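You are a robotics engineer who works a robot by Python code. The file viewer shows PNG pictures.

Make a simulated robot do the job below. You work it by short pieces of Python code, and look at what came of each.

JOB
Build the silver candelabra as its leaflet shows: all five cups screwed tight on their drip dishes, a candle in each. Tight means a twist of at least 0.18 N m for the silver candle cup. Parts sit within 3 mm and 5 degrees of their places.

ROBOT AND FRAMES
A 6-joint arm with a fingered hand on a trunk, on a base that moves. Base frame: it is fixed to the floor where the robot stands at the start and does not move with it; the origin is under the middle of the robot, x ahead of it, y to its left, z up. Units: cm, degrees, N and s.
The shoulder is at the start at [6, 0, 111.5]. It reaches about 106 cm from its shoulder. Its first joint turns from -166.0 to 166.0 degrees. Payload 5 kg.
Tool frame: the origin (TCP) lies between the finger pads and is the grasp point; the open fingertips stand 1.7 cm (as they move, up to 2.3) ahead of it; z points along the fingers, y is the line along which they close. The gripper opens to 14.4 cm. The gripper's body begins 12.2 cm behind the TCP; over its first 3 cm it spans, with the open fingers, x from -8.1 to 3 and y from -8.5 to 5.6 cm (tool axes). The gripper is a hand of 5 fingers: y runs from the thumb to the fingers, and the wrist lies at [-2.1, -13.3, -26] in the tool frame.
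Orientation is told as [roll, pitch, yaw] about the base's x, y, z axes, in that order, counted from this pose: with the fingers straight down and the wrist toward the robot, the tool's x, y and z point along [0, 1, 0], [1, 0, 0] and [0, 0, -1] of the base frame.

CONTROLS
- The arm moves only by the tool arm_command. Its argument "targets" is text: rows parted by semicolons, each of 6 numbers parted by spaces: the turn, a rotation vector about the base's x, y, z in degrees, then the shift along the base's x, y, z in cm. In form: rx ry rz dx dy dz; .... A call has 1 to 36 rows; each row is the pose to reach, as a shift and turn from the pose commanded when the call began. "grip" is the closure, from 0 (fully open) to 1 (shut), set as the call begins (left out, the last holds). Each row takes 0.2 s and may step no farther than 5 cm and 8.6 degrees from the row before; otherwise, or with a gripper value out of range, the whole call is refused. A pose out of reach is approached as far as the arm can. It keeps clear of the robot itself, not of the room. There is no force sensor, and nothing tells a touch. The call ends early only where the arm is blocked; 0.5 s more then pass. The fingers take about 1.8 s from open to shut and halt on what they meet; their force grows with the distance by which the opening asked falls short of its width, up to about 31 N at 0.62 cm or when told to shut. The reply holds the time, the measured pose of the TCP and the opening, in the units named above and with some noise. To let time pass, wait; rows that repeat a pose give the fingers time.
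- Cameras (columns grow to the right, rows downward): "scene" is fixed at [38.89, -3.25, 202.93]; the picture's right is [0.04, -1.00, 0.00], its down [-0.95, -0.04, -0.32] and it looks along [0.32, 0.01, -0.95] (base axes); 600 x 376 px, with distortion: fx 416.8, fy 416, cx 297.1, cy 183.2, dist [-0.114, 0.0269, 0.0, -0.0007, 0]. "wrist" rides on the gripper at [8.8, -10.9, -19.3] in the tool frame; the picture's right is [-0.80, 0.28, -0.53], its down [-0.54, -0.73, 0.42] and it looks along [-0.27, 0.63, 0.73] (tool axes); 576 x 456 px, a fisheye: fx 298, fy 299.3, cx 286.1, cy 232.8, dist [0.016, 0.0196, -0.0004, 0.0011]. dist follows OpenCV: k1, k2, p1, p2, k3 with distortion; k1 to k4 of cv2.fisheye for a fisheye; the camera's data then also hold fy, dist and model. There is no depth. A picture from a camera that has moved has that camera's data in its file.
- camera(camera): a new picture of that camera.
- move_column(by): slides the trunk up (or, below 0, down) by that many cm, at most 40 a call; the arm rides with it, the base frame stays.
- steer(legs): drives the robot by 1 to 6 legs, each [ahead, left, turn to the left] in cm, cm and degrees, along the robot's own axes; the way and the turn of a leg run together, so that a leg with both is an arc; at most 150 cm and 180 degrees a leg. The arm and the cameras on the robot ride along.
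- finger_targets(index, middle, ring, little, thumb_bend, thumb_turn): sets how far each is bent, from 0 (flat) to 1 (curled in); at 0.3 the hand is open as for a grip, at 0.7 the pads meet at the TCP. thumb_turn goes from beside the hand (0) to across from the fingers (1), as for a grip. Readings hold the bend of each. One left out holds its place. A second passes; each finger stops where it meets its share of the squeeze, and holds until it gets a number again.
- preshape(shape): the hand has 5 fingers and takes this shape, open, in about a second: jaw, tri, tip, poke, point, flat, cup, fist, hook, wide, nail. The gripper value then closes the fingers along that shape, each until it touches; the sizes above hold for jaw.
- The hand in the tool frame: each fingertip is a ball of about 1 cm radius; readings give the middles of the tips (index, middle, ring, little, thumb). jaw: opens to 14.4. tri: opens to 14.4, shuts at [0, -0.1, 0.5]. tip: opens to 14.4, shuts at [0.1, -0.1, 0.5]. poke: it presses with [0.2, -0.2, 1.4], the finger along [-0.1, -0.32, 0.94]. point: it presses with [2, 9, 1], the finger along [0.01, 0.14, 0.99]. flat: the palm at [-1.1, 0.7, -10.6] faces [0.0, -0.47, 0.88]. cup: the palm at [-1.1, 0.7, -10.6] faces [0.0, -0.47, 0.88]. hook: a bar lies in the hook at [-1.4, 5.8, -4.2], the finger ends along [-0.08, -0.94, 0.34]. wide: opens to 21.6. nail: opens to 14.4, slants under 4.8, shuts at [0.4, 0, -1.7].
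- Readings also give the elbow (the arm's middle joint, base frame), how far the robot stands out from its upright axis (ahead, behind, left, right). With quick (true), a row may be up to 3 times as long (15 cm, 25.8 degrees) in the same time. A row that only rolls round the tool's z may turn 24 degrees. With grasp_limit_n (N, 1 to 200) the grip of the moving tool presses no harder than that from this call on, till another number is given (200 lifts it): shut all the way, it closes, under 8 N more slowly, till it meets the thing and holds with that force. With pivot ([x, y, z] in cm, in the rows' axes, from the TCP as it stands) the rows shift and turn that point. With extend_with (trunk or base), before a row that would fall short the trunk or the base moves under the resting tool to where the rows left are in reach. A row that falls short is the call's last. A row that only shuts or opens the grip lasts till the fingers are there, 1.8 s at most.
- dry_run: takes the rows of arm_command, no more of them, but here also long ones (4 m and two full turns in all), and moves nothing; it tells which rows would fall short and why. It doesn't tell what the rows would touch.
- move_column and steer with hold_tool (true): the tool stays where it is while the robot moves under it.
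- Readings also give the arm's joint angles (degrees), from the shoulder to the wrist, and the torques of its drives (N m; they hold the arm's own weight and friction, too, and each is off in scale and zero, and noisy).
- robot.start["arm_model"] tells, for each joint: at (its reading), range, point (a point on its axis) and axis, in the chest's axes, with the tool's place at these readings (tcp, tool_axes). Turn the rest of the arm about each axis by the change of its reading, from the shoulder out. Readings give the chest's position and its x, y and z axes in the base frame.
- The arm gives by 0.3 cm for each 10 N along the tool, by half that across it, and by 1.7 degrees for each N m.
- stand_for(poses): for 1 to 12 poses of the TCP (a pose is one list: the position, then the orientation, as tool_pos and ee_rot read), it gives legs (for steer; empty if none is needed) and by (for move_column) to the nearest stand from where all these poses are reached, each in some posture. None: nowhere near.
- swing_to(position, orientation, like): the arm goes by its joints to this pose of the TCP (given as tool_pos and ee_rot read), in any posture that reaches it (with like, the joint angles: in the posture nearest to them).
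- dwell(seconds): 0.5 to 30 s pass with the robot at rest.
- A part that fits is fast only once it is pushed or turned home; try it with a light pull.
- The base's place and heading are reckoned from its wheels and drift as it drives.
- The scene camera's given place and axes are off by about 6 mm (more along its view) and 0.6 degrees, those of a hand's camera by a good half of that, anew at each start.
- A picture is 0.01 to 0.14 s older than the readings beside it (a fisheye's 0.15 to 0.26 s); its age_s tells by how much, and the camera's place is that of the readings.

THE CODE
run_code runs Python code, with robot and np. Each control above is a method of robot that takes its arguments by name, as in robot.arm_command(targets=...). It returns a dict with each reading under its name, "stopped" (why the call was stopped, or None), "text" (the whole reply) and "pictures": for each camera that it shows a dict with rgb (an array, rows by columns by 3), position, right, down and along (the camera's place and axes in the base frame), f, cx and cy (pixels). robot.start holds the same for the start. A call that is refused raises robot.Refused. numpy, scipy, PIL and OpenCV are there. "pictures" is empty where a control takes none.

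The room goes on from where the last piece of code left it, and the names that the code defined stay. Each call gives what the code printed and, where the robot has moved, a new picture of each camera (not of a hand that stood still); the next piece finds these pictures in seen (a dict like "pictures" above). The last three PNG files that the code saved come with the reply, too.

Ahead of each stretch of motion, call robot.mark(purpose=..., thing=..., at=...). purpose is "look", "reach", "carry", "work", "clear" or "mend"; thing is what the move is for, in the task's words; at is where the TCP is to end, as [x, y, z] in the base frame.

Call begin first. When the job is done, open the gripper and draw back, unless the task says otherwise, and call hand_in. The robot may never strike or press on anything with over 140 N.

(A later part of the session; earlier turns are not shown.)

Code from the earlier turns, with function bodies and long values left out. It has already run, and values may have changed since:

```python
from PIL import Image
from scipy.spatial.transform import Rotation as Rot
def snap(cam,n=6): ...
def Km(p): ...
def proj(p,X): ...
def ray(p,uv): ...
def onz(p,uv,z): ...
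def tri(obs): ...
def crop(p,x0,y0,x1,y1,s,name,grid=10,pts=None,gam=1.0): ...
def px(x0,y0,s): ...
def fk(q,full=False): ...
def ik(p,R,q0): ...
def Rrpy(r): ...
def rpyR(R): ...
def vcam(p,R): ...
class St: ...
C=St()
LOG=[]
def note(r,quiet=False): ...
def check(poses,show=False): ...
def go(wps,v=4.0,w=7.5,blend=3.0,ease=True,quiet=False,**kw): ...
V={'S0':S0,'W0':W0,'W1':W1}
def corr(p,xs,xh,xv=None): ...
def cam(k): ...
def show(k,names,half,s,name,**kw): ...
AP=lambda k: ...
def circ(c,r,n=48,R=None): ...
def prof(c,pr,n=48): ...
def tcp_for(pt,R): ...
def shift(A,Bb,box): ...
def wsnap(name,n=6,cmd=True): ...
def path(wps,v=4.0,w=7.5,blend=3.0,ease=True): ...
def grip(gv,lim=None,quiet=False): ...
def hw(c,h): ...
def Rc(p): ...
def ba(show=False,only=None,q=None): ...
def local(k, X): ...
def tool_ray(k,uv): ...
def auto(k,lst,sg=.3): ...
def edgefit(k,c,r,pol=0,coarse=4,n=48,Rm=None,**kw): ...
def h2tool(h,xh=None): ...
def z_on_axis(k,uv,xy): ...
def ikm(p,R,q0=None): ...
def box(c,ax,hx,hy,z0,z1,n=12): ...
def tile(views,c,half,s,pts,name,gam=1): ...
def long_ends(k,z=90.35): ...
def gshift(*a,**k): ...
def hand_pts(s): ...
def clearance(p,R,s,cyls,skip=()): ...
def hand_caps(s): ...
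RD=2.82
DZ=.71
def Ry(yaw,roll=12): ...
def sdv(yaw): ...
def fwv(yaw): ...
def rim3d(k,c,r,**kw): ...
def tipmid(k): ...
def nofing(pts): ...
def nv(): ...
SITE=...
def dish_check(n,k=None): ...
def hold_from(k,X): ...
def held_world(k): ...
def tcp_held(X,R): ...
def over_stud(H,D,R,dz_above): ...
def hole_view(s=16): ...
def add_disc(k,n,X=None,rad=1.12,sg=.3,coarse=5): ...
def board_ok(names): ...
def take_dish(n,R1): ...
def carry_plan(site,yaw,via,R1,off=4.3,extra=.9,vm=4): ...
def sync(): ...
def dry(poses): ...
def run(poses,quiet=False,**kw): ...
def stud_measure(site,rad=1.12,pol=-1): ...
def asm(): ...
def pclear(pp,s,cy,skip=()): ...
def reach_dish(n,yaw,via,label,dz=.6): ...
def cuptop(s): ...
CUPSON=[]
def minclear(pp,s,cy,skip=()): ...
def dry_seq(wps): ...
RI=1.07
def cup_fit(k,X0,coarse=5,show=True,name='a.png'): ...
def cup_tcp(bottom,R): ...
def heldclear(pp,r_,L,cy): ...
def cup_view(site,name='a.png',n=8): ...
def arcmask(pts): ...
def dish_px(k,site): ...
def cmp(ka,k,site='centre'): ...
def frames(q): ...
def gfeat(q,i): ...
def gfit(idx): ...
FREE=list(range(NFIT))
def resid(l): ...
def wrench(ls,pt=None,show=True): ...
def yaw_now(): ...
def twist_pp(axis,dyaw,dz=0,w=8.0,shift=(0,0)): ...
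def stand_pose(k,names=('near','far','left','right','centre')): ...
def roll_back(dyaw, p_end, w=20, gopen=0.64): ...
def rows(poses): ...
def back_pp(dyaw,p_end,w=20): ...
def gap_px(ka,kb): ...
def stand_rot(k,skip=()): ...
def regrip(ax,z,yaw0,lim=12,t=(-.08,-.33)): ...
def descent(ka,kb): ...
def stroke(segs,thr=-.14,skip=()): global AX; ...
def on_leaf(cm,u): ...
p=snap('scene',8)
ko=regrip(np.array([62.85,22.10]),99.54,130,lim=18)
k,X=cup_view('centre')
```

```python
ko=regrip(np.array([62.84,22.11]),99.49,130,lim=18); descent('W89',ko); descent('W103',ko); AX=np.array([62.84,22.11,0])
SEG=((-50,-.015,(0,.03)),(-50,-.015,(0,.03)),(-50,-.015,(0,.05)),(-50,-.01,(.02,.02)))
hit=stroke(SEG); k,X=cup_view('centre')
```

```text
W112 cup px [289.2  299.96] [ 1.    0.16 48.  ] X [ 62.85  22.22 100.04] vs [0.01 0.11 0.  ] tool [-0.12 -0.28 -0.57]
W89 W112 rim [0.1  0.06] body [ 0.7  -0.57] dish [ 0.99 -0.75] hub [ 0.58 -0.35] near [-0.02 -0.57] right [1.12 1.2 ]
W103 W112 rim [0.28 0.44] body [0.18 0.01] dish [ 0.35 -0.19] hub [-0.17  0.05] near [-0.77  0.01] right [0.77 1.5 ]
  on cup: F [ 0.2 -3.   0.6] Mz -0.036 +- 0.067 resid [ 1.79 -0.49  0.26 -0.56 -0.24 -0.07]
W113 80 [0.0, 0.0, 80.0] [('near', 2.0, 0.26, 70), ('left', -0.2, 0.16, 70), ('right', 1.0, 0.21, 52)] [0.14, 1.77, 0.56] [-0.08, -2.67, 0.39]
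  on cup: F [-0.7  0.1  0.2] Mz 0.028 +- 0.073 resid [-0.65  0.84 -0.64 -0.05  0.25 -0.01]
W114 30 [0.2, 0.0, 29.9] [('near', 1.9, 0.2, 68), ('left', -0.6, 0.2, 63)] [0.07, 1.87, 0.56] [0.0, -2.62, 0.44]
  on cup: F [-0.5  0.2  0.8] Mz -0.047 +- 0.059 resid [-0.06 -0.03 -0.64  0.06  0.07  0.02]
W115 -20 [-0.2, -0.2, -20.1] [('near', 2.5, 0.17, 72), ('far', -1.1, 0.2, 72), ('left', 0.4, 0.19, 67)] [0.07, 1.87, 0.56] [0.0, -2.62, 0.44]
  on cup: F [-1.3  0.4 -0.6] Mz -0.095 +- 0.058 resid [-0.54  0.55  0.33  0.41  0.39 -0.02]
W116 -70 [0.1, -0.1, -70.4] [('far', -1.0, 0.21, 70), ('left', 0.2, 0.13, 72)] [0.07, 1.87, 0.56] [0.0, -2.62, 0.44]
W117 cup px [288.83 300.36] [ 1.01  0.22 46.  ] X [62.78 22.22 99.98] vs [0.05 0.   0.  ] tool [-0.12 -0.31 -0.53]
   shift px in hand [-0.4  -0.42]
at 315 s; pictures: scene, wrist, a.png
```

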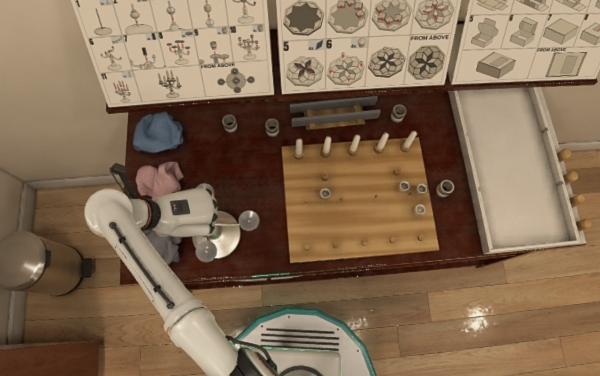

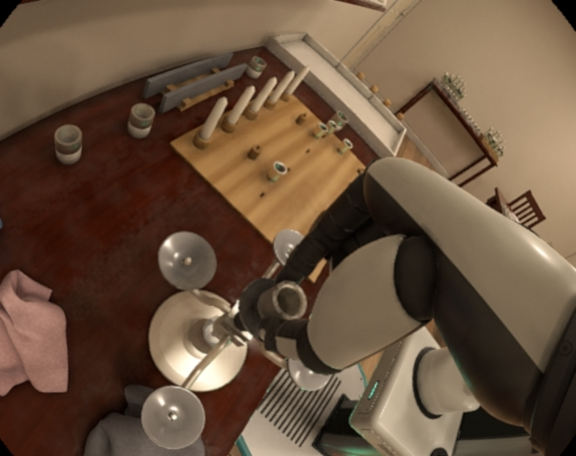

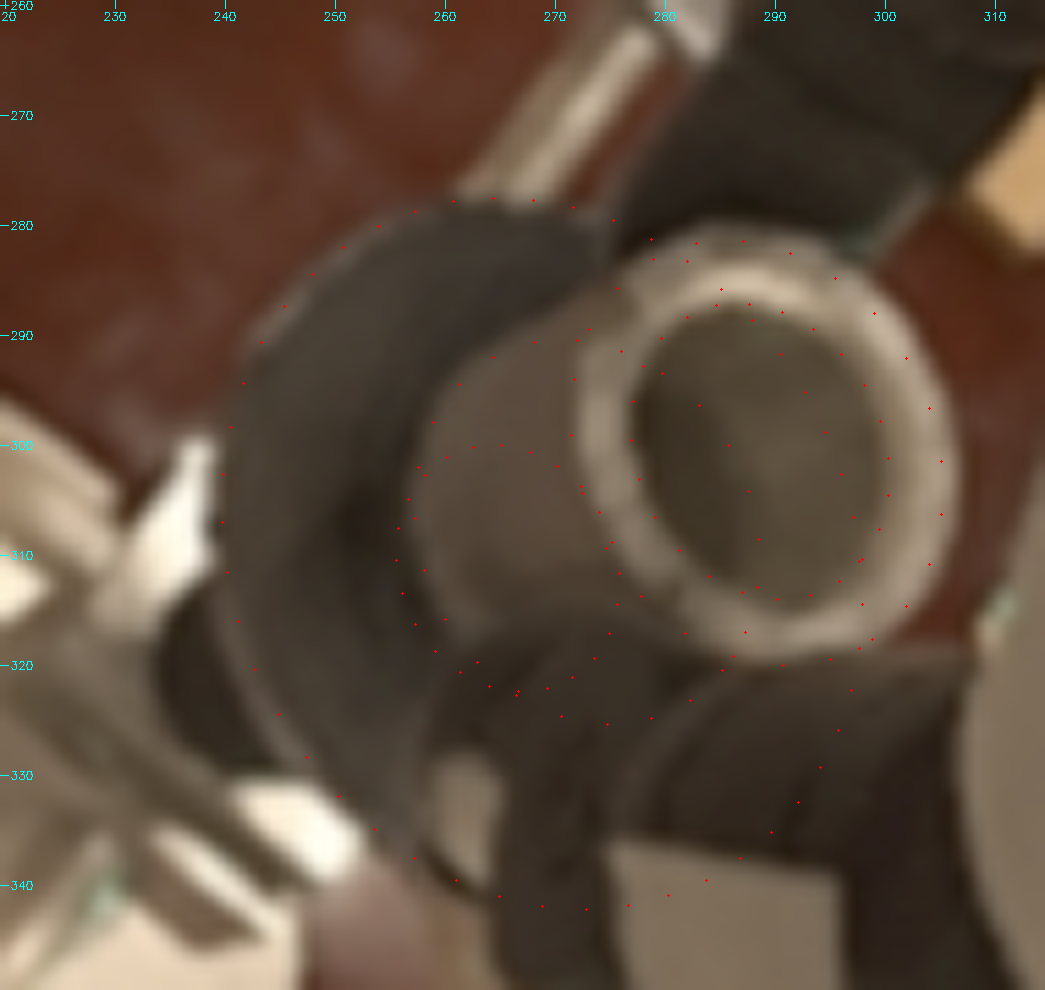

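```python
def desc2(ks,ref):
    for b in ks:
        o=[gshift(V[ref],V[b],bx)[0] for bx in ((274,282,306,316),(236,280,256,328),(215,300,245,345))]
        c=edgefit(b,held_world(b),RI,1,coarse=3)[0]-edgefit(ref,held_world(ref),RI,1,coarse=3)[0]
        v=np.array([-6.8,3.1]); print(b,'vs dish %.3f %.3f  vs hub %.3f %.3f'%((o[0]-o[1])@v/55.8,(c-o[1])@v/55.8,(o[0]-o[2])@v/55.8,(c-o[2])@v/55.8))
desc2(['W92','W97','W102','W111','W117'],'W87'); desc2(['W84','W93','W98','W103','W112'],'W89')
ims=[crop(V[b],225,270,315,345,8,None,grid=10,gam=.6) for b in ('W87','W117')]
ims2=[crop(V[b],225,270,315,345,8,None,grid=10,gam=.8) for b in ('W89','W112')]
Image.fromarray(np.vstack([np.hstack(ims),np.hstack(ims2)])).save('a.png')
```

```text
W92 vs dish 0.076 0.078  vs hub 0.025 0.027
W97 vs dish 0.089 0.078  vs hub 0.033 0.021
W102 vs dish 0.108 0.099  vs hub 0.038 0.030
W111 vs dish 0.175 0.171  vs hub 0.137 0.134
W117 vs dish 0.205 0.212  vs hub 0.148 0.154
W84 vs dish -0.002 -0.019  vs hub 0.055 0.038
W93 vs dish 0.011 0.008  vs hub 0.026 0.023
W98 vs dish 0.060 0.057  vs hub 0.047 0.044
W103 vs dish 0.116 0.125  vs hub 0.116 0.125
W112 vs dish 0.167 0.161  vs hub 0.092 0.087
at 315 s; pictures: a.png
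```

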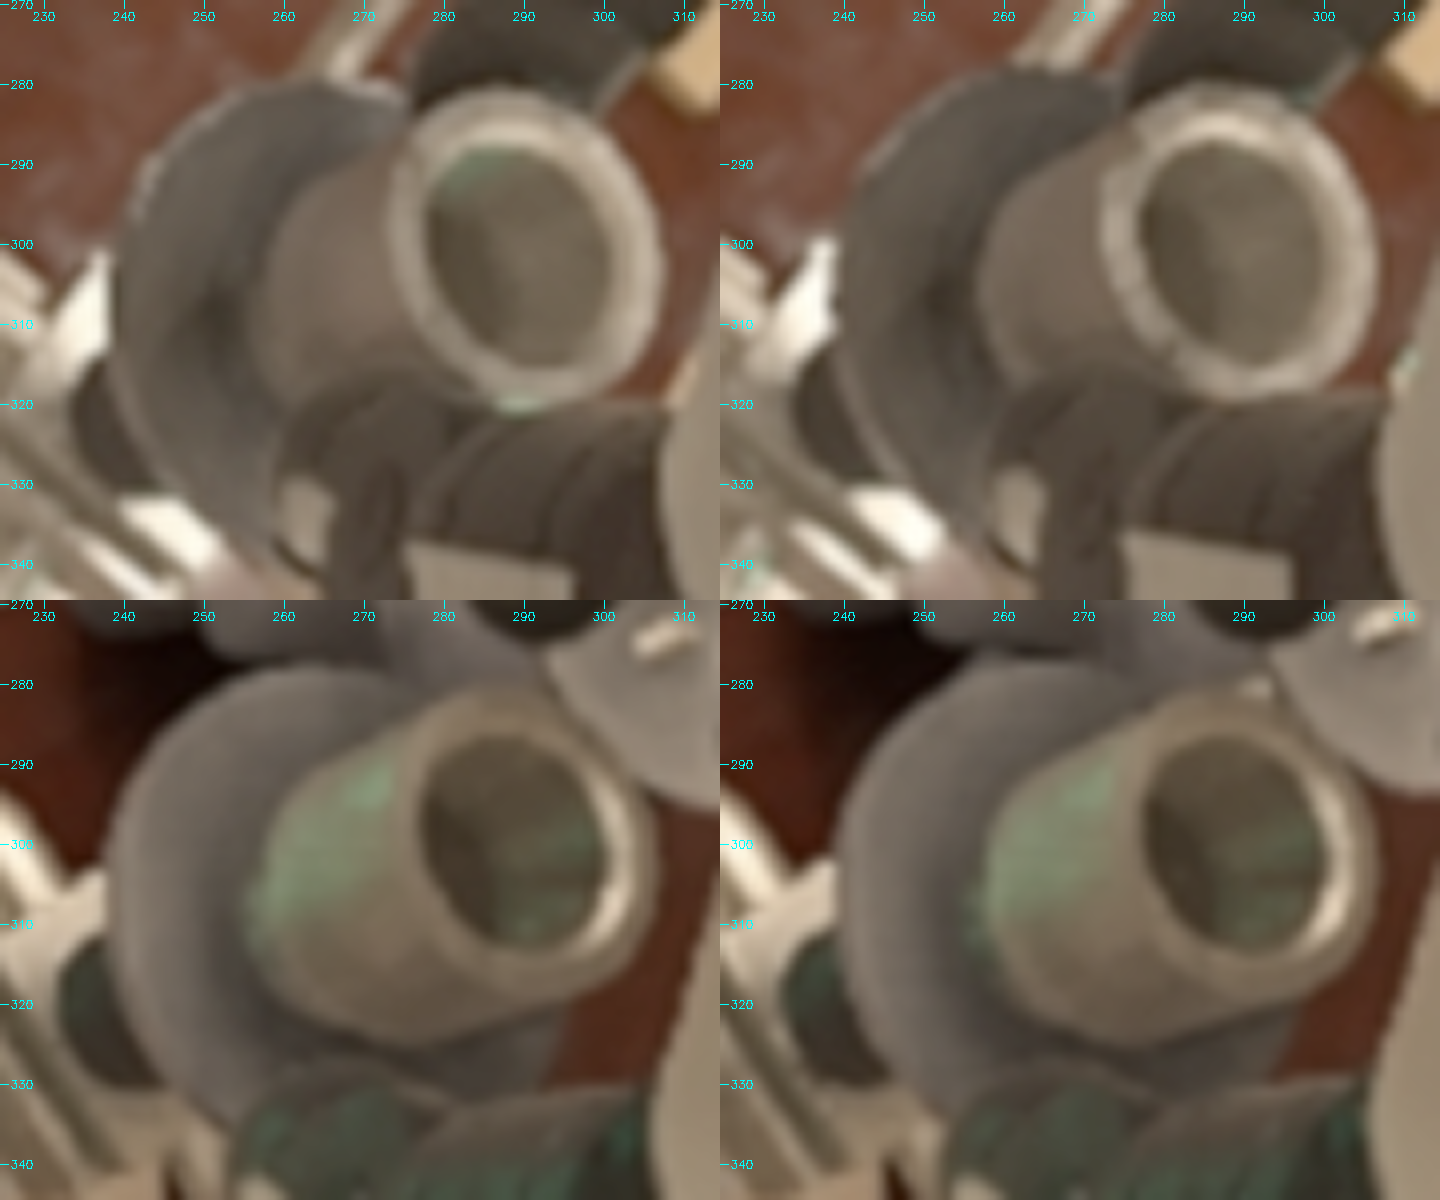

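```python
TOT=1200
ko=regrip(np.array([62.84,22.13]),99.45,130,lim=18); desc2([ko],'W89'); AX=np.array([62.84,22.13,0])
SEG=((-50,-.015,(0,.05)),(-50,-.015,(0,.01)),(-50,-.01,(0,.04)),(-50,0,(.03,.02)))
hit=stroke(SEG,thr=-.12); TOT+=130-yaw_now(); k,X=cup_view('centre'); print(TOT,hit)
```

```text
W118 cup px [289.34 299.49] [ 1.01  0.16 48.  ] X [ 62.92  22.22 100.  ] vs [0.08 0.09 0.  ] tool [-0.12 -0.25 -0.57]
W118 vs dish 0.224 0.225  vs hub 0.112 0.114
  on cup: F [ 2.5 -2.8  3.1] Mz -0.088 +- 0.067 resid [ 2.21 -1.14 -2.14 -0.41 -0.74 -0.1 ]
W119 80 [0.2, 0.0, 79.6] [('near', 1.6, 0.26, 72), ('left', -0.2, 0.17, 71), ('right', 0.5, 0.2, 52)] [0.13, 1.87, 0.6] [0.03, -2.54, 0.4]
  on cup: F [-0.1 -4.6  4.3] Mz -0.049 +- 0.073 resid [ 1.73 -1.86 -1.84 -0.92 -0.15 -0.18]
W120 30 [-0.1, -0.1, 29.6] [('near', 2.1, 0.18, 68), ('left', -0.4, 0.23, 62)] [0.13, 1.87, 0.6] [0.01, -2.57, 0.47]
  on cup: F [-1.2 -4.3  2.3] Mz -0.083 +- 0.059 resid [ 1.52 -0.7  -0.08 -0.66  0.77 -0.18]
W121 -20 [0.2, -0.2, -20.5] [('near', 2.2, 0.18, 72), ('far', -1.9, 0.2, 71), ('left', -0.8, 0.16, 67)] [0.13, 1.87, 0.6] [0.01, -2.57, 0.47]
  on cup: F [-4.8 -0.5  1. ] Mz -0.013 +- 0.058 resid [-0.94 -0.    0.42  0.81  1.09 -0.3 ]
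W122 -70 [0.1, -0.3, -70.5] [('far', -1.2, 0.22, 70), ('left', 1.0, 0.14, 72)] [0.13, 1.87, 0.6] [0.01, -2.57, 0.47]
W123 cup px [290.61 301.87] [ 1.02  0.22 47.  ] X [62.62 22.2  99.97] vs [-0.14 -0.03  0.  ] tool [-0.3  -0.35 -0.53]
   shift px in hand [1.37 1.09]
1400.0 False
at 331 s; pictures: scene, wrist, a.png
```

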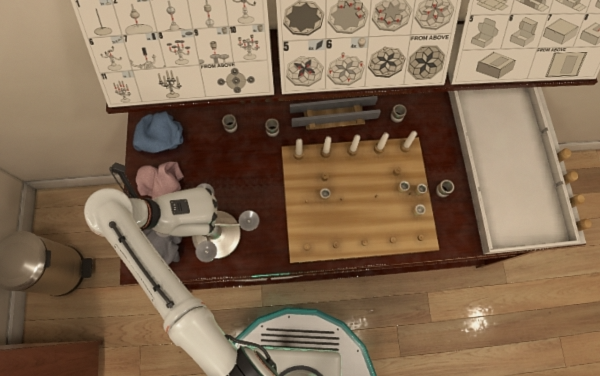

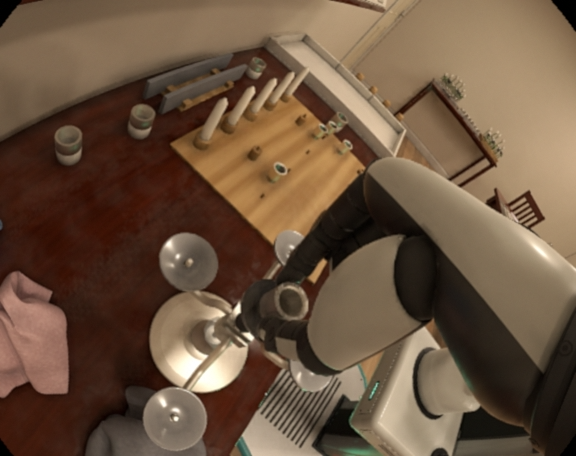

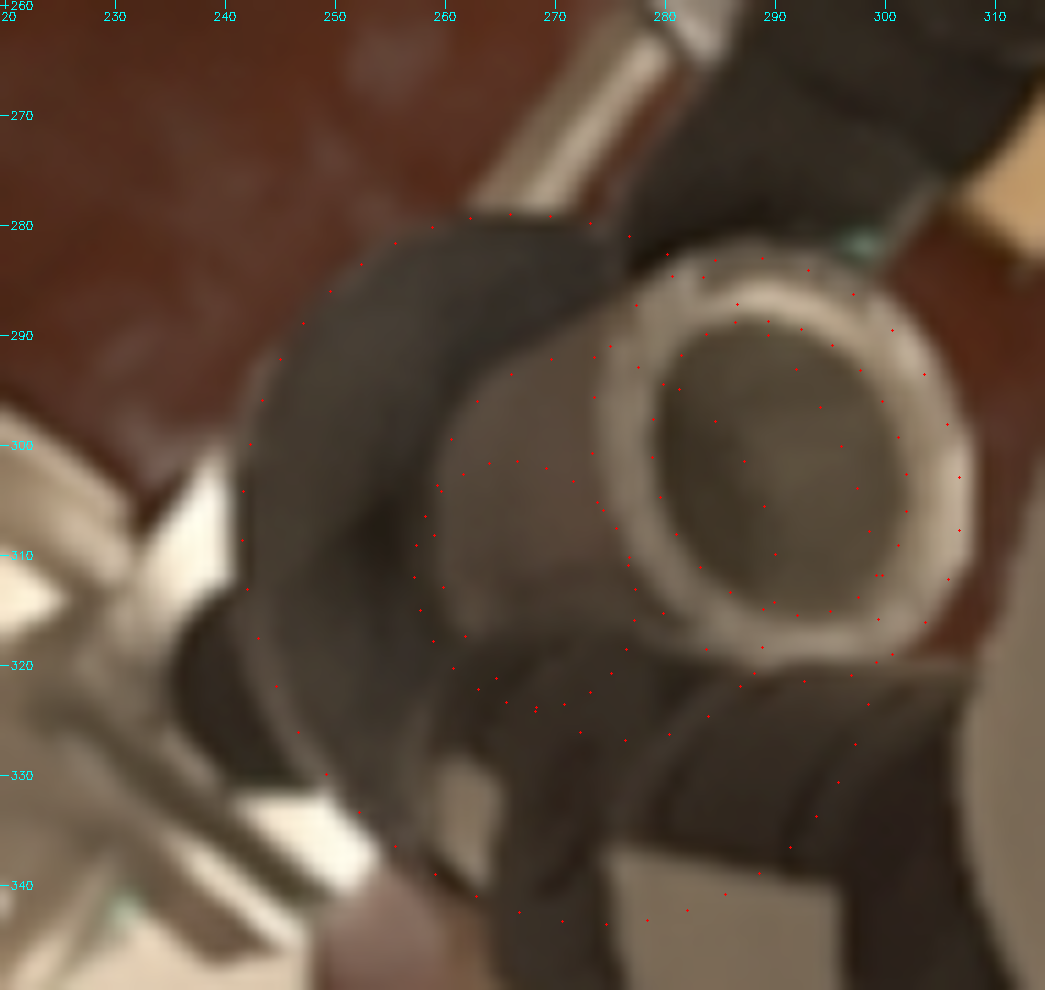

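```python
def twist_abrupt(axis,dyaw,dz=0,w=8.0,shift=(0,0)):
    n=max(1,int(np.ceil(abs(dyaw)/w))); out=[]
    for x in np.arange(1,n+1)/n:
        Rz=Rot.from_euler('z',dyaw*x,degrees=True).as_matrix(); a=np.r_[axis[:2],0]
        out.append((a+Rz@(C.p-a)+[shift[0]*x,shift[1]*x,dz*x],Rz@C.R))
    return out
t0=C.last['time']
r=run(twist_abrupt(AX,-20,0)); TOT+=20; wrench(LOG[-1:]); print(r['fingertips'][0],r['fingertips'][4]); print(r['text'])
p0=r['pictures']['wrist'] if r['pictures'] else None
k,X=cup_view('centre'); print(stand_rot(k)); desc2([k],'W123')
print(gshift(V['W123'],V[k],(256,322,300,352)),gshift(V['W123'],V[k],(278,255,305,280)))
```

```text
t 331.8 pos [63.17, 21.77, 99.32] rot [0.3, -0.1, -90.5] dp [ 0.22 -0.15 -0.09] dr [-0.1 -0.3 -0.5] open 2.41 stop None 
  q [-43.9, 24.4, 0.0, 74.7, -77.8, 135.6, 81.9] tq [-1.97, -27.61, 0.45, -13.06, -0.45, 0.86, -0.16] chest 97.6
  on cup: F [-5.1  3.2  0.3] Mz -0.120 +- 0.058 resid [-2.92 -0.59  0.68  1.64  1.23 -0.22]
[0.13, 1.87, 0.6] [0.01, -2.57, 0.47]
time: 331.8
tool_pos: [63.17, 21.77, 99.32]
ee_rot: [0.3, -0.1, -90.5]
opening: 2.41
shape: tip
bend: [0.64, 1.0, 1.0, 1.0, 0.61, 1.0]
fingertips: [[0.13, 1.87, 0.6], [-1.23, -0.42, -8.3], [-3.5, -0.67, -9.28], [-5.17, -0.72, -10.01], [0.01, -2.57, 0.47]]
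joint angles: [-43.9, 24.4, 0.0, 74.7, -77.8, 135.6, 81.9]
joint torques: [-1.97, -27.61, 0.45, -13.06, -0.45, 0.86, -0.16]
elbow: [31.14, 6.62, 128.14]
joints allow a turn about the tool's z of: [20.0, -230.0]
trunk travel left (down, up): [-38.4, 20.6]
robot x, y, heading: [11.96, -6.07, 0.0]
stands out: [61.5, 31.9, 47.0, 31.9]
chest position: [12.17, -5.9, 97.6]
chest axes: [[1.0, 0.0011, -0.0012], [-0.0011, 1.0, -0.0013], [0.0012, 0.0013, 1.0]]
W124 cup px [290.19 301.27] [ 1.01  0.18 47.  ] X [62.79 22.18 99.89] vs [-0.09 -0.    0.  ] tool [-0.25 -0.32 -0.54]
   shift px in hand [0.95 0.49]
[('far', -2.7, 0.22, 66), ('left', -1.4, 0.14, 53), ('right', -3.7, 0.19, 56)]
W124 vs dish -0.081 -0.071  vs hub 0.015 0.025
(array([-0.02, -0.09], dtype=float32), 0.95) (array([1.83, 1.44], dtype=float32), 0.51)
at 332 s; pictures: scene, wrist, a.png
```

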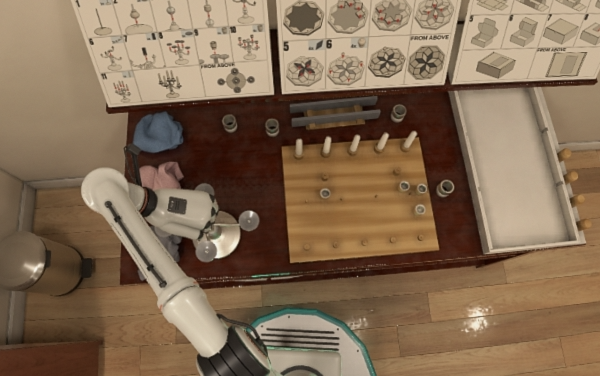

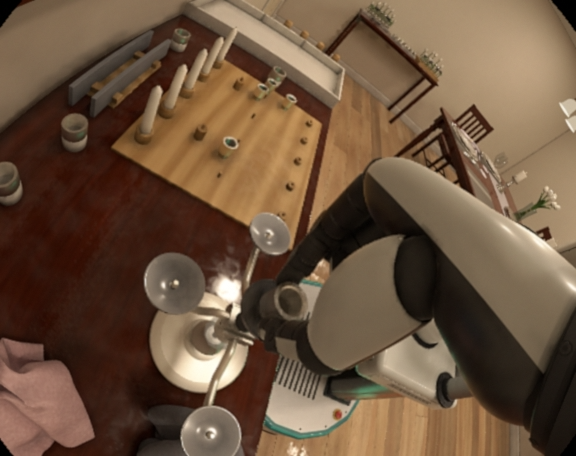

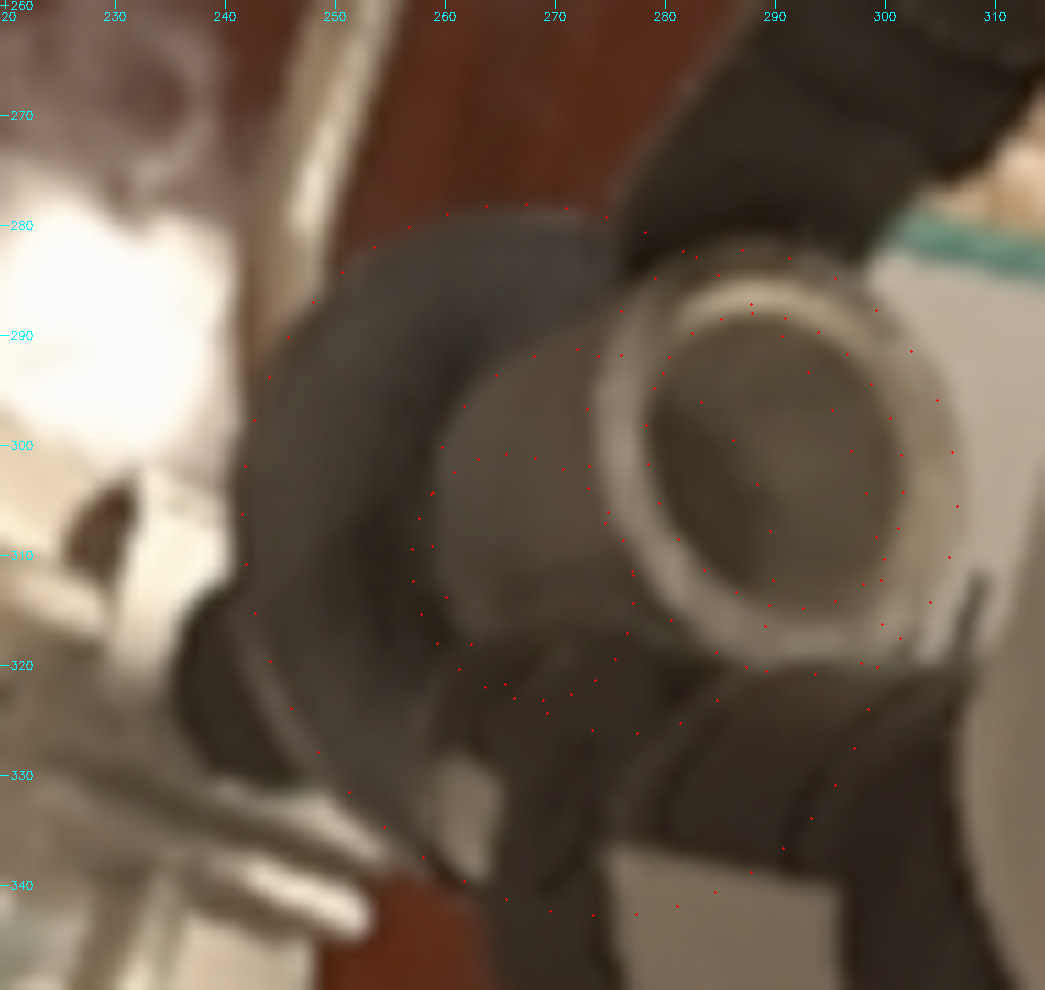

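```python
SREF=p
p2=snap('scene',8)
for bx in ((238,209,261,233),(195,238,219,262),(216,228,243,258),(290,200,335,222)): print(bx,gshift(SREF,p2,bx))
n0=len(LOG)
for i in range(3): note(robot.dwell(seconds=.5),True); wrench(LOG[-1:])
wrench(LOG[n0:]); print(LOG[-1]['tool_pos'],LOG[-1]['ee_rot'])
k=nv(); wsnap(k); print(stand_rot(k)); o=stand_pose(k)
Image.fromarray(np.hstack([crop(SREF,185,190,275,275,8,None,grid=10),crop(p2,185,190,275,275,8,None,grid=10)])).save('a.png')
```

```text
(238, 209, 261, 233) (array([0.02, 0.07], dtype=float32), 1.0)
(195, 238, 219, 262) (array([0.04, 0.1 ], dtype=float32), 0.96)
(216, 228, 243, 258) (array([ 0.01, -0.  ], dtype=float32), 1.0)
(290, 200, 335, 222) (array([0.02, 0.02], dtype=float32), 1.0)
  on cup: F [-4.8  3.2  0.5] Mz -0.060 +- 0.058 resid [-2.93 -0.48  0.4   1.52  1.15 -0.26]
  on cup: F [-4.7  3.9  1. ] Mz -0.027 +- 0.058 resid [-2.88 -0.61 -0.16  1.63  1.11 -0.31]
  on cup: F [-3.9  4.4  0.2] Mz -0.161 +- 0.058 resid [-3.23 -0.51  0.25  1.64  1.04 -0.14]
  on cup: F [-4.5  3.8  0.6] Mz -0.077 +- 0.041 resid [-3.01 -0.53  0.16  1.6   1.1  -0.24]
[63.17, 21.78, 99.32] [0.2, 0.0, -90.4]
[('far', 0.2, 0.2, 67), ('left', 1.6, 0.16, 55), ('right', -1.1, 0.18, 64)]
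   far [-0.2 -0. ] [ 1.   0.2 67. ];
at 333 s; pictures: scene, wrist, a.png
```

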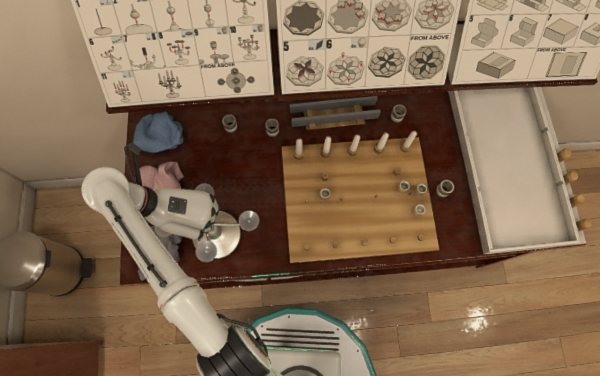

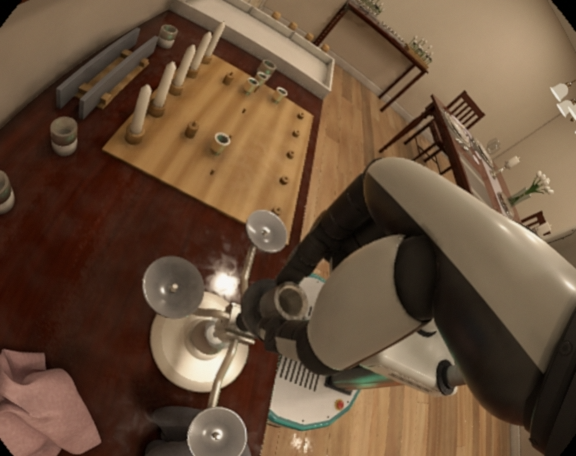

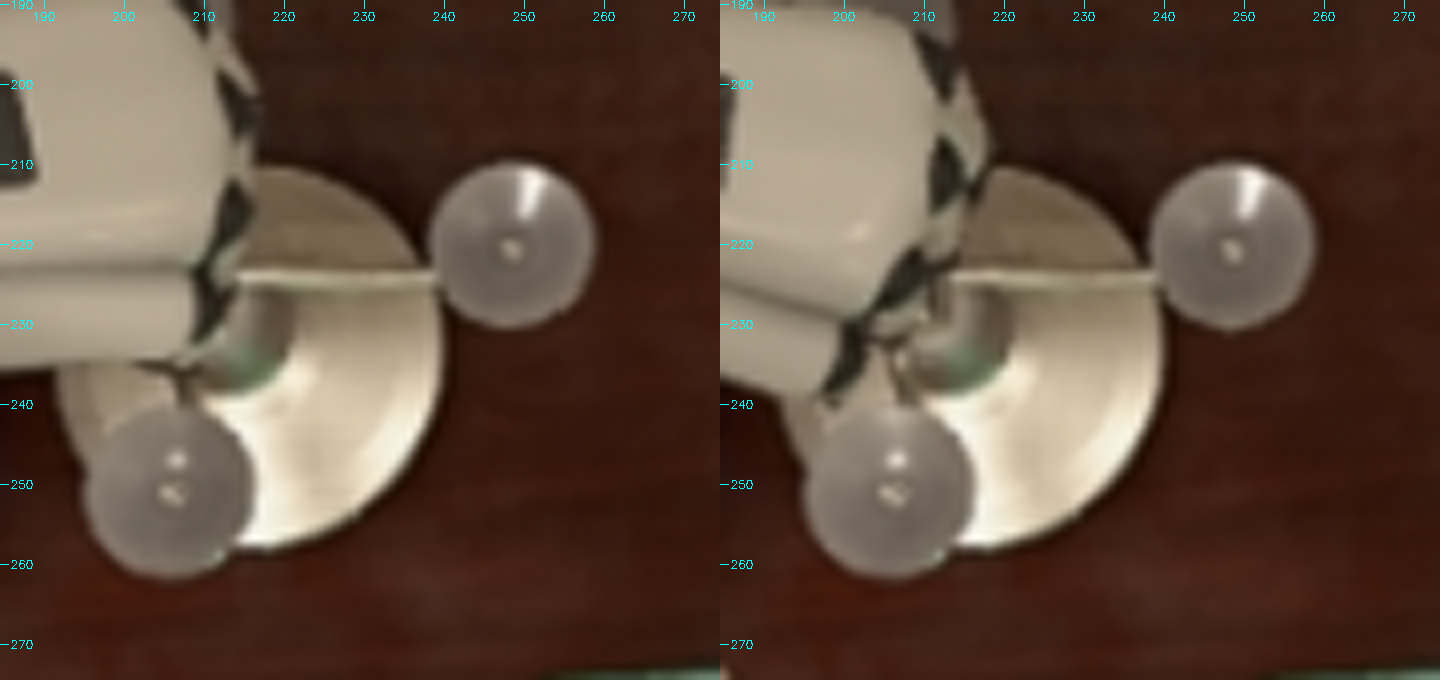

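```python
ko=regrip(np.array([62.84,22.15]),99.40,130,lim=18,t=(-.13,-.36)); desc2([ko],'W89'); AX=np.array([62.84,22.15,0]); wrench(LOG[-1:])
GM,SD=gfit(FREE)
SEG=((-50,-.015,(0,.03)),(-50,-.015,(0,.01)),(-50,-.01,(0,.04)),(-50,0,(.03,.02)))
hit=stroke(SEG,thr=-.15); TOT+=130-yaw_now(); k,X=cup_view('centre'); print(TOT,hit)
```

```text
W126 cup px [288.52 299.87] [ 1.01  0.17 48.  ] X [62.84 22.14 99.95] vs [ 0.   -0.01  0.  ] tool [-0.08 -0.29 -0.54]
W126 vs dish 0.262 0.274  vs hub 0.230 0.242
  on cup: F [ 0.3 -1.5  0.4] Mz -0.010 +- 0.074 resid [ 1.15 -0.04 -0.02 -0.3  -0.09  0.01]
  on cup: F [-0.5  0.5 -0.7] Mz -0.082 +- 0.065 resid [ 0.3  -0.12  0.98  0.24  0.11  0.07]
W127 80 [0.3, 0.3, 79.8] [('near', 0.8, 0.26, 71), ('left', -0.5, 0.15, 71), ('right', -0.2, 0.17, 51)] [0.13, 1.78, 0.66] [-0.06, -2.79, 0.4]
  on cup: F [ 0.9 -0.1  0.2] Mz -0.072 +- 0.071 resid [ 0.23  0.48 -0.81 -0.15 -0.13  0.04]
W128 30 [-0.1, 0.3, 29.8] [('near', 0.6, 0.17, 70), ('left', -1.2, 0.21, 63)] [0.13, 1.78, 0.66] [-0.1, -2.67, 0.42]
  on cup: F [-1.5 -4.6  2.5] Mz -0.248 +- 0.058 resid [ 2.23 -0.88 -0.21 -0.53  0.96 -0.07]
W129 -20 [0.3, -0.1, -19.8] [('near', 1.6, 0.18, 72), ('far', -1.1, 0.2, 72), ('left', -0.7, 0.17, 66)] [0.13, 1.78, 0.66] [-0.03, -2.63, 0.47]
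W130 cup px [290.8  302.39] [ 1.    0.14 48.  ] X [62.8  22.19 99.98] vs [-0.11 -0.14  0.  ] tool [-0.33 -0.38 -0.54]
   shift px in hand [1.57 1.61]
1570.0 True
at 348 s; pictures: scene, wrist, a.png
```

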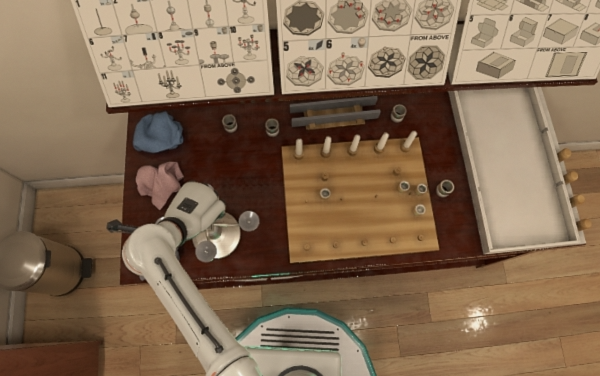

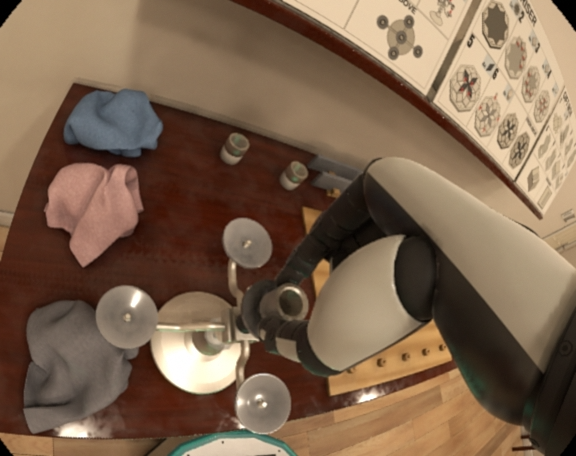

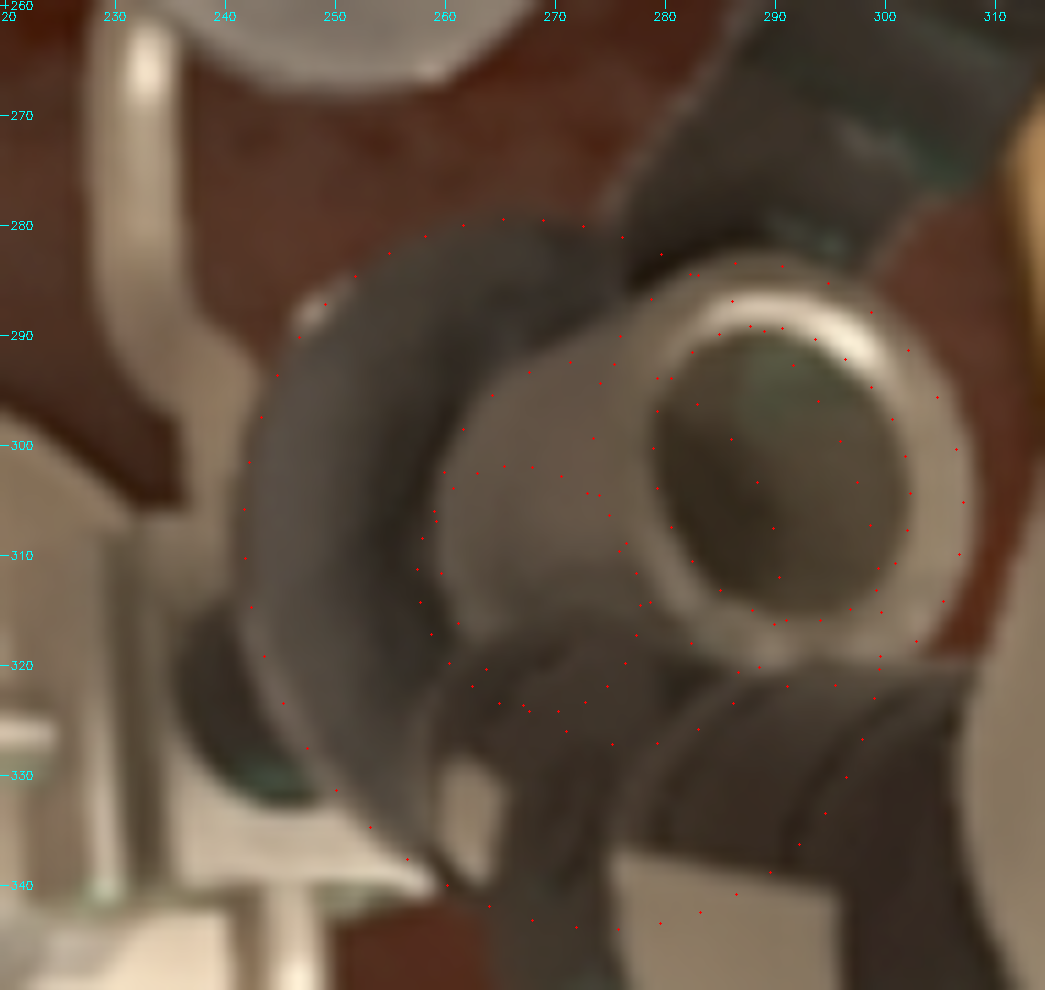

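```python
def hold_read(n=4):
    n0=len(LOG)-1
    for i in range(n): note(robot.dwell(seconds=.5),True)
    print([round(float(wrench([l],show=False)[5]),2) for l in LOG[n0:]]); return wrench(LOG[n0:])
w=hold_read(4); print(LOG[-1]['tool_pos'],LOG[-1]['ee_rot'],C.p)
p2=snap('scene',8)
for bx in ((238,209,261,233),(195,240,219,262)): print(bx,gshift(SREF,p2,bx))
```

```text
[-0.25, -0.27, -0.32, -0.33, -0.31]
  on cup: F [-1.4 -4.8  2.2] Mz -0.290 +- 0.038 resid [ 2.27 -1.07  0.29 -0.52  1.04 -0.03]
[63.31, 22.47, 99.57] [0.2, -0.1, -19.8] [63.22275196 22.22903279 99.36      ]
(238, 209, 261, 233) (array([0.11, 0.58], dtype=float32), 0.99)
(195, 240, 219, 262) (array([-0.28,  0.05], dtype=float32), 0.98)
at 350 s; pictures: scene, wrist
```

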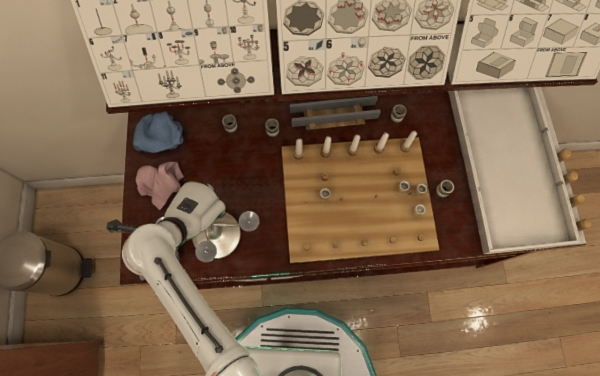

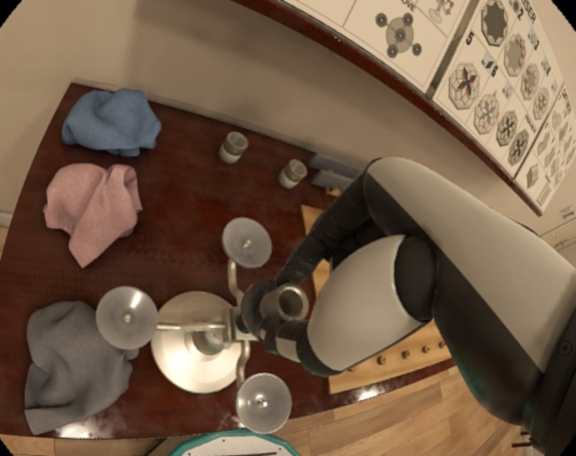

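```python
r=run(twist_pp(AX,-5,0)); TOT+=5; w=hold_read(3); print(r['fingertips'][0],r['fingertips'][4])
p2=snap('scene',8)
for bx in ((238,209,261,233),(195,240,219,262)): print(bx,gshift(SREF,p2,bx))
k,X=cup_view('centre'); print(gshift(V['W130'],V[k],(256,322,300,352)))
```

```text
t 350.5 pos [63.34, 22.46, 99.58] rot [0.4, -0.1, -24.8] dp [0.12 0.26 0.22] dr [ 0.3 -0.3  0.2] open 2.36 stop None 
  q [-44.6, 1.1, 0.0, 104.5, -59.9, 76.7, 61.9] tq [2.75, -20.19, -0.36, -15.35, -3.23, 0.03, 0.07] chest 97.58
[-0.34, -0.29, -0.33, -0.14]
  on cup: F [-1.4 -4.4  2.9] Mz -0.286 +- 0.039 resid [ 1.82 -1.16 -0.16 -0.65  0.94 -0.02]
[0.13, 1.78, 0.66] [-0.03, -2.63, 0.47]
(238, 209, 261, 233) (array([0.11, 0.64], dtype=float32), 0.99)
(195, 240, 219, 262) (array([-0.34,  0.01], dtype=float32), 0.98)
W131 cup px [291.17 302.88] [ 1.    0.17 45.  ] X [62.74 22.16 99.97] vs [-0.16 -0.16  0.  ] tool [-0.38 -0.4  -0.54]
   shift px in hand [1.94 2.1 ]
(array([ 0.06, -0.11], dtype=float32), 0.94)
at 352 s; pictures: scene, wrist, a.png
```

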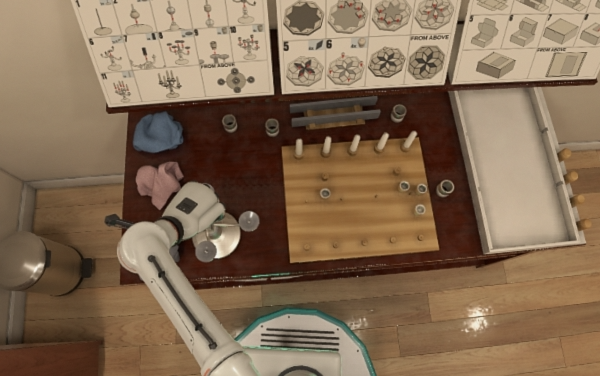

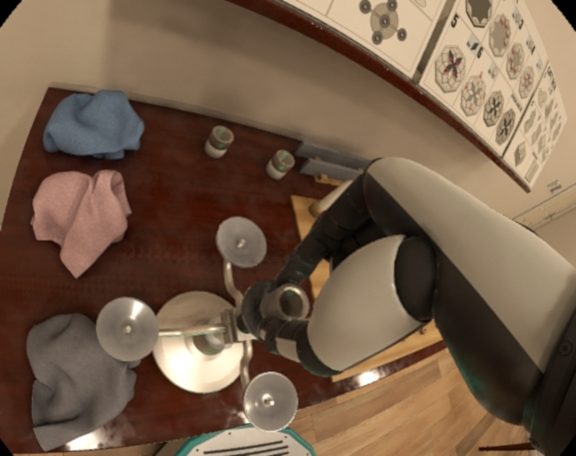

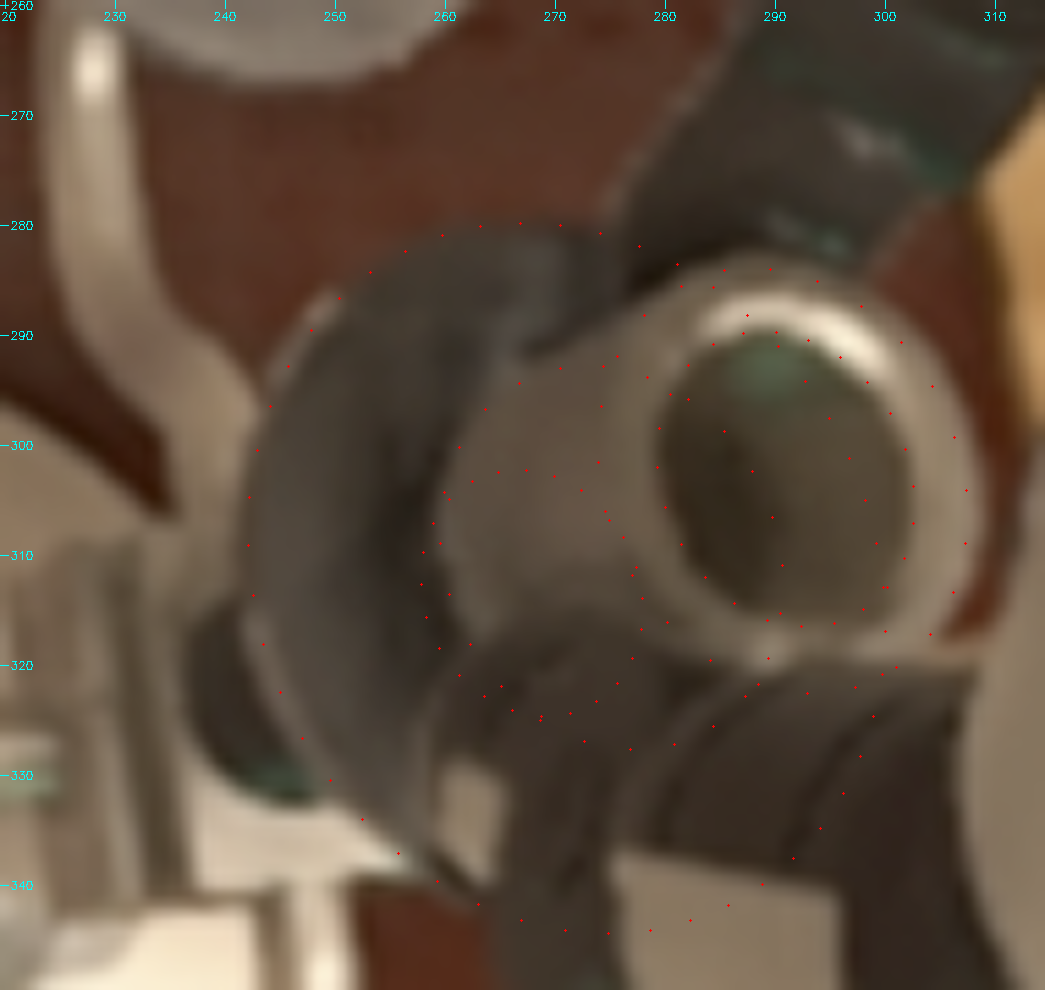

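```python
sh=-.2*C.R[:,0]
pp=twist_pp(AX,-12,-.08,w=4,shift=sh[:2]); r=run(pp,grip=1.0,grasp_limit_n=25); TOT+=12; w=hold_read(3); print(r['fingertips'][0],r['fingertips'][4])
p2=snap('scene',8)
for bx in ((238,209,261,233),(195,240,219,262)): print(bx,gshift(SREF,p2,bx))
k,X=cup_view('centre')
```

```text
t 353.5 pos [63.51, 21.97, 99.35] rot [0.0, -0.6, -37.0] dp [0.39 0.03 0.07] dr [-0.4 -0.5  0. ] open 2.3 stop None 
  q [-46.0, 5.0, 0.0, 100.2, -64.7, 87.7, 68.5] tq [-0.29, -20.26, 0.21, -12.85, -1.73, 0.8, -0.07] chest 97.49
[-0.29, -0.32, -0.28, -0.35]
  on cup: F [-6.5 -1.6  0.9] Mz -0.321 +- 0.039 resid [-0.71 -0.26  1.36  1.06  1.63 -0.13]
[0.24, 1.96, 0.64] [0.02, -2.49, 0.43]
(238, 209, 261, 233) (array([1.35, 2.24], dtype=float32), 0.98)
(195, 240, 219, 262) (array([-0.63, -0.3 ], dtype=float32), 0.97)
W132 cup px [290.77 301.  ] [ 0.99  0.15 48.  ] X [62.87 21.84 99.88] vs [-0.04 -0.14  0.  ] tool [-0.3  -0.27 -0.53]
   shift px in hand [1.54 0.22]
at 355 s; pictures: scene, wrist, a.png
```

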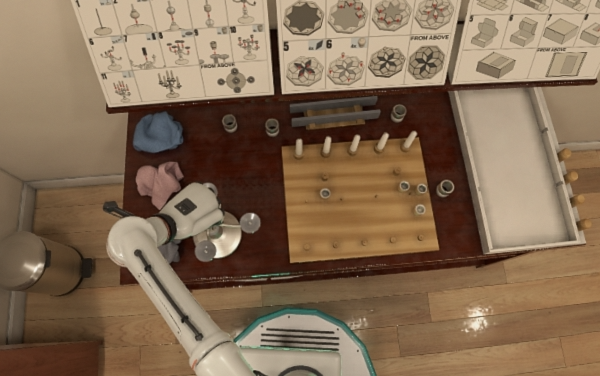

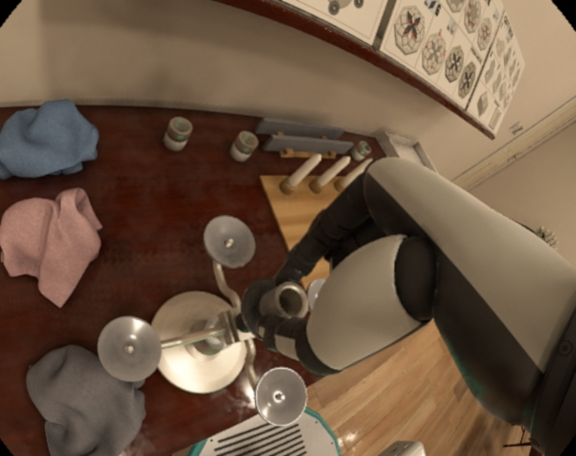

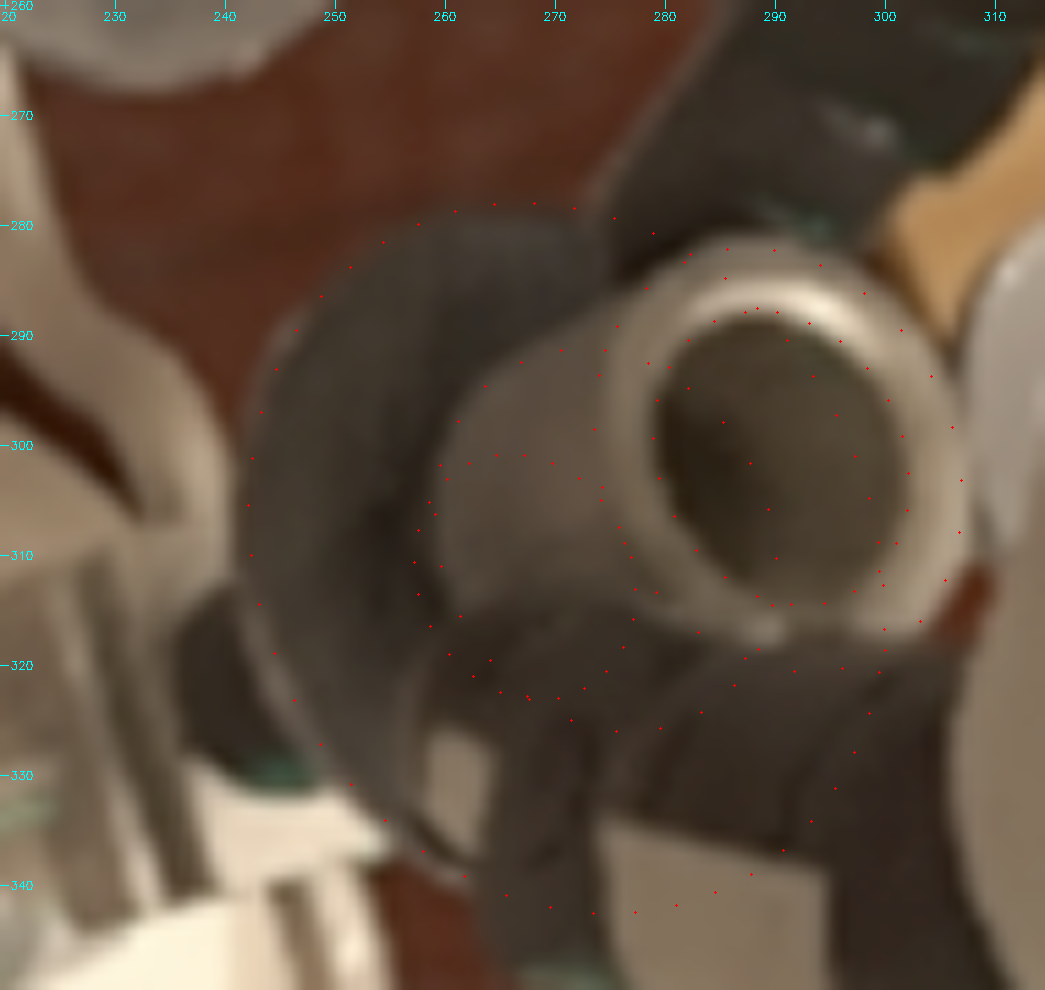

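```python
robot.mark(purpose='clear',thing='centre candle cup',at=(C.p+[0,0,4]).tolist())
r=grip(.6,12); FREE.append(len(LOG)-1); wrench(LOG[-1:]); CUPSON.append('centre')
k=nv(); wsnap(k,8); X,f=cup_fit(k,np.array([62.85,21.9,99.9]))
def stand_fit(k,names=('near','far','left','right'),coarse=9,ref=None):
    cm=cam(k); A=[];Bv=[]
    for s in names:
        c=SITE[s]+[0,0,.42+DZ-.07]; f=edgefit(k,c,RD,0,coarse=coarse,n=72); P=onz(cm,f[0],c[2])
        print('  ',s,P.round(2),(P-c)[:2].round(2),np.round(f[1:],2)); A.append(c[:2]); Bv.append(P[:2])
    return np.array(A),np.array(Bv)
A_,B_=stand_fit(k,('near','far','left'))
p2=snap('scene',8)
for bx in ((238,209,261,233),(195,240,219,262),(216,232,243,260)): print(bx,gshift(SREF,p2,bx))
```

```text
t 356.7 pos [63.08, 21.86, 99.3] rot [-0.3, -0.3, -37.3] dp [-0.04 -0.08  0.02] dr [-0.4 -0.1 -0.3] open 5.85 stop None 
  q [-46.0, 5.1, 0.0, 100.1, -64.5, 88.1, 68.2] tq [0.76, -20.34, 0.06, -14.46, -2.62, -0.8, 0.11] chest 97.48
  on cup: F [-0.1  0.1  0.1] Mz -0.035 +- 0.057 resid [-0.13 -0.2   0.05  0.03  0.02  0.04]
W133 cup px [289.89 297.68] [ 1.   0.2 45. ] X [62.91 21.89 99.9 ] vs [ 0.06 -0.01  0.  ] tool [-0.09 -0.12 -0.64]
   near [55.17 20.88 93.31] [ 0.29 -0.19] [ 0.99  0.27 55.  ]
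   far [71.06 22.4  93.31] [ 0.17 -0.86] [ 0.99  0.19 69.  ]
   left [62.14 33.26 91.06] [ 0.75 -0.42] [ 0.99  0.16 67.  ]
(238, 209, 261, 233) (array([1.38, 2.29], dtype=float32), 0.97)
(195, 240, 219, 262) (array([-0.64, -0.33], dtype=float32), 0.97)
(216, 232, 243, 260) (array([ 0.99, -0.31], dtype=float32), 0.98)
at 357 s; pictures: scene, wrist, a.png
```

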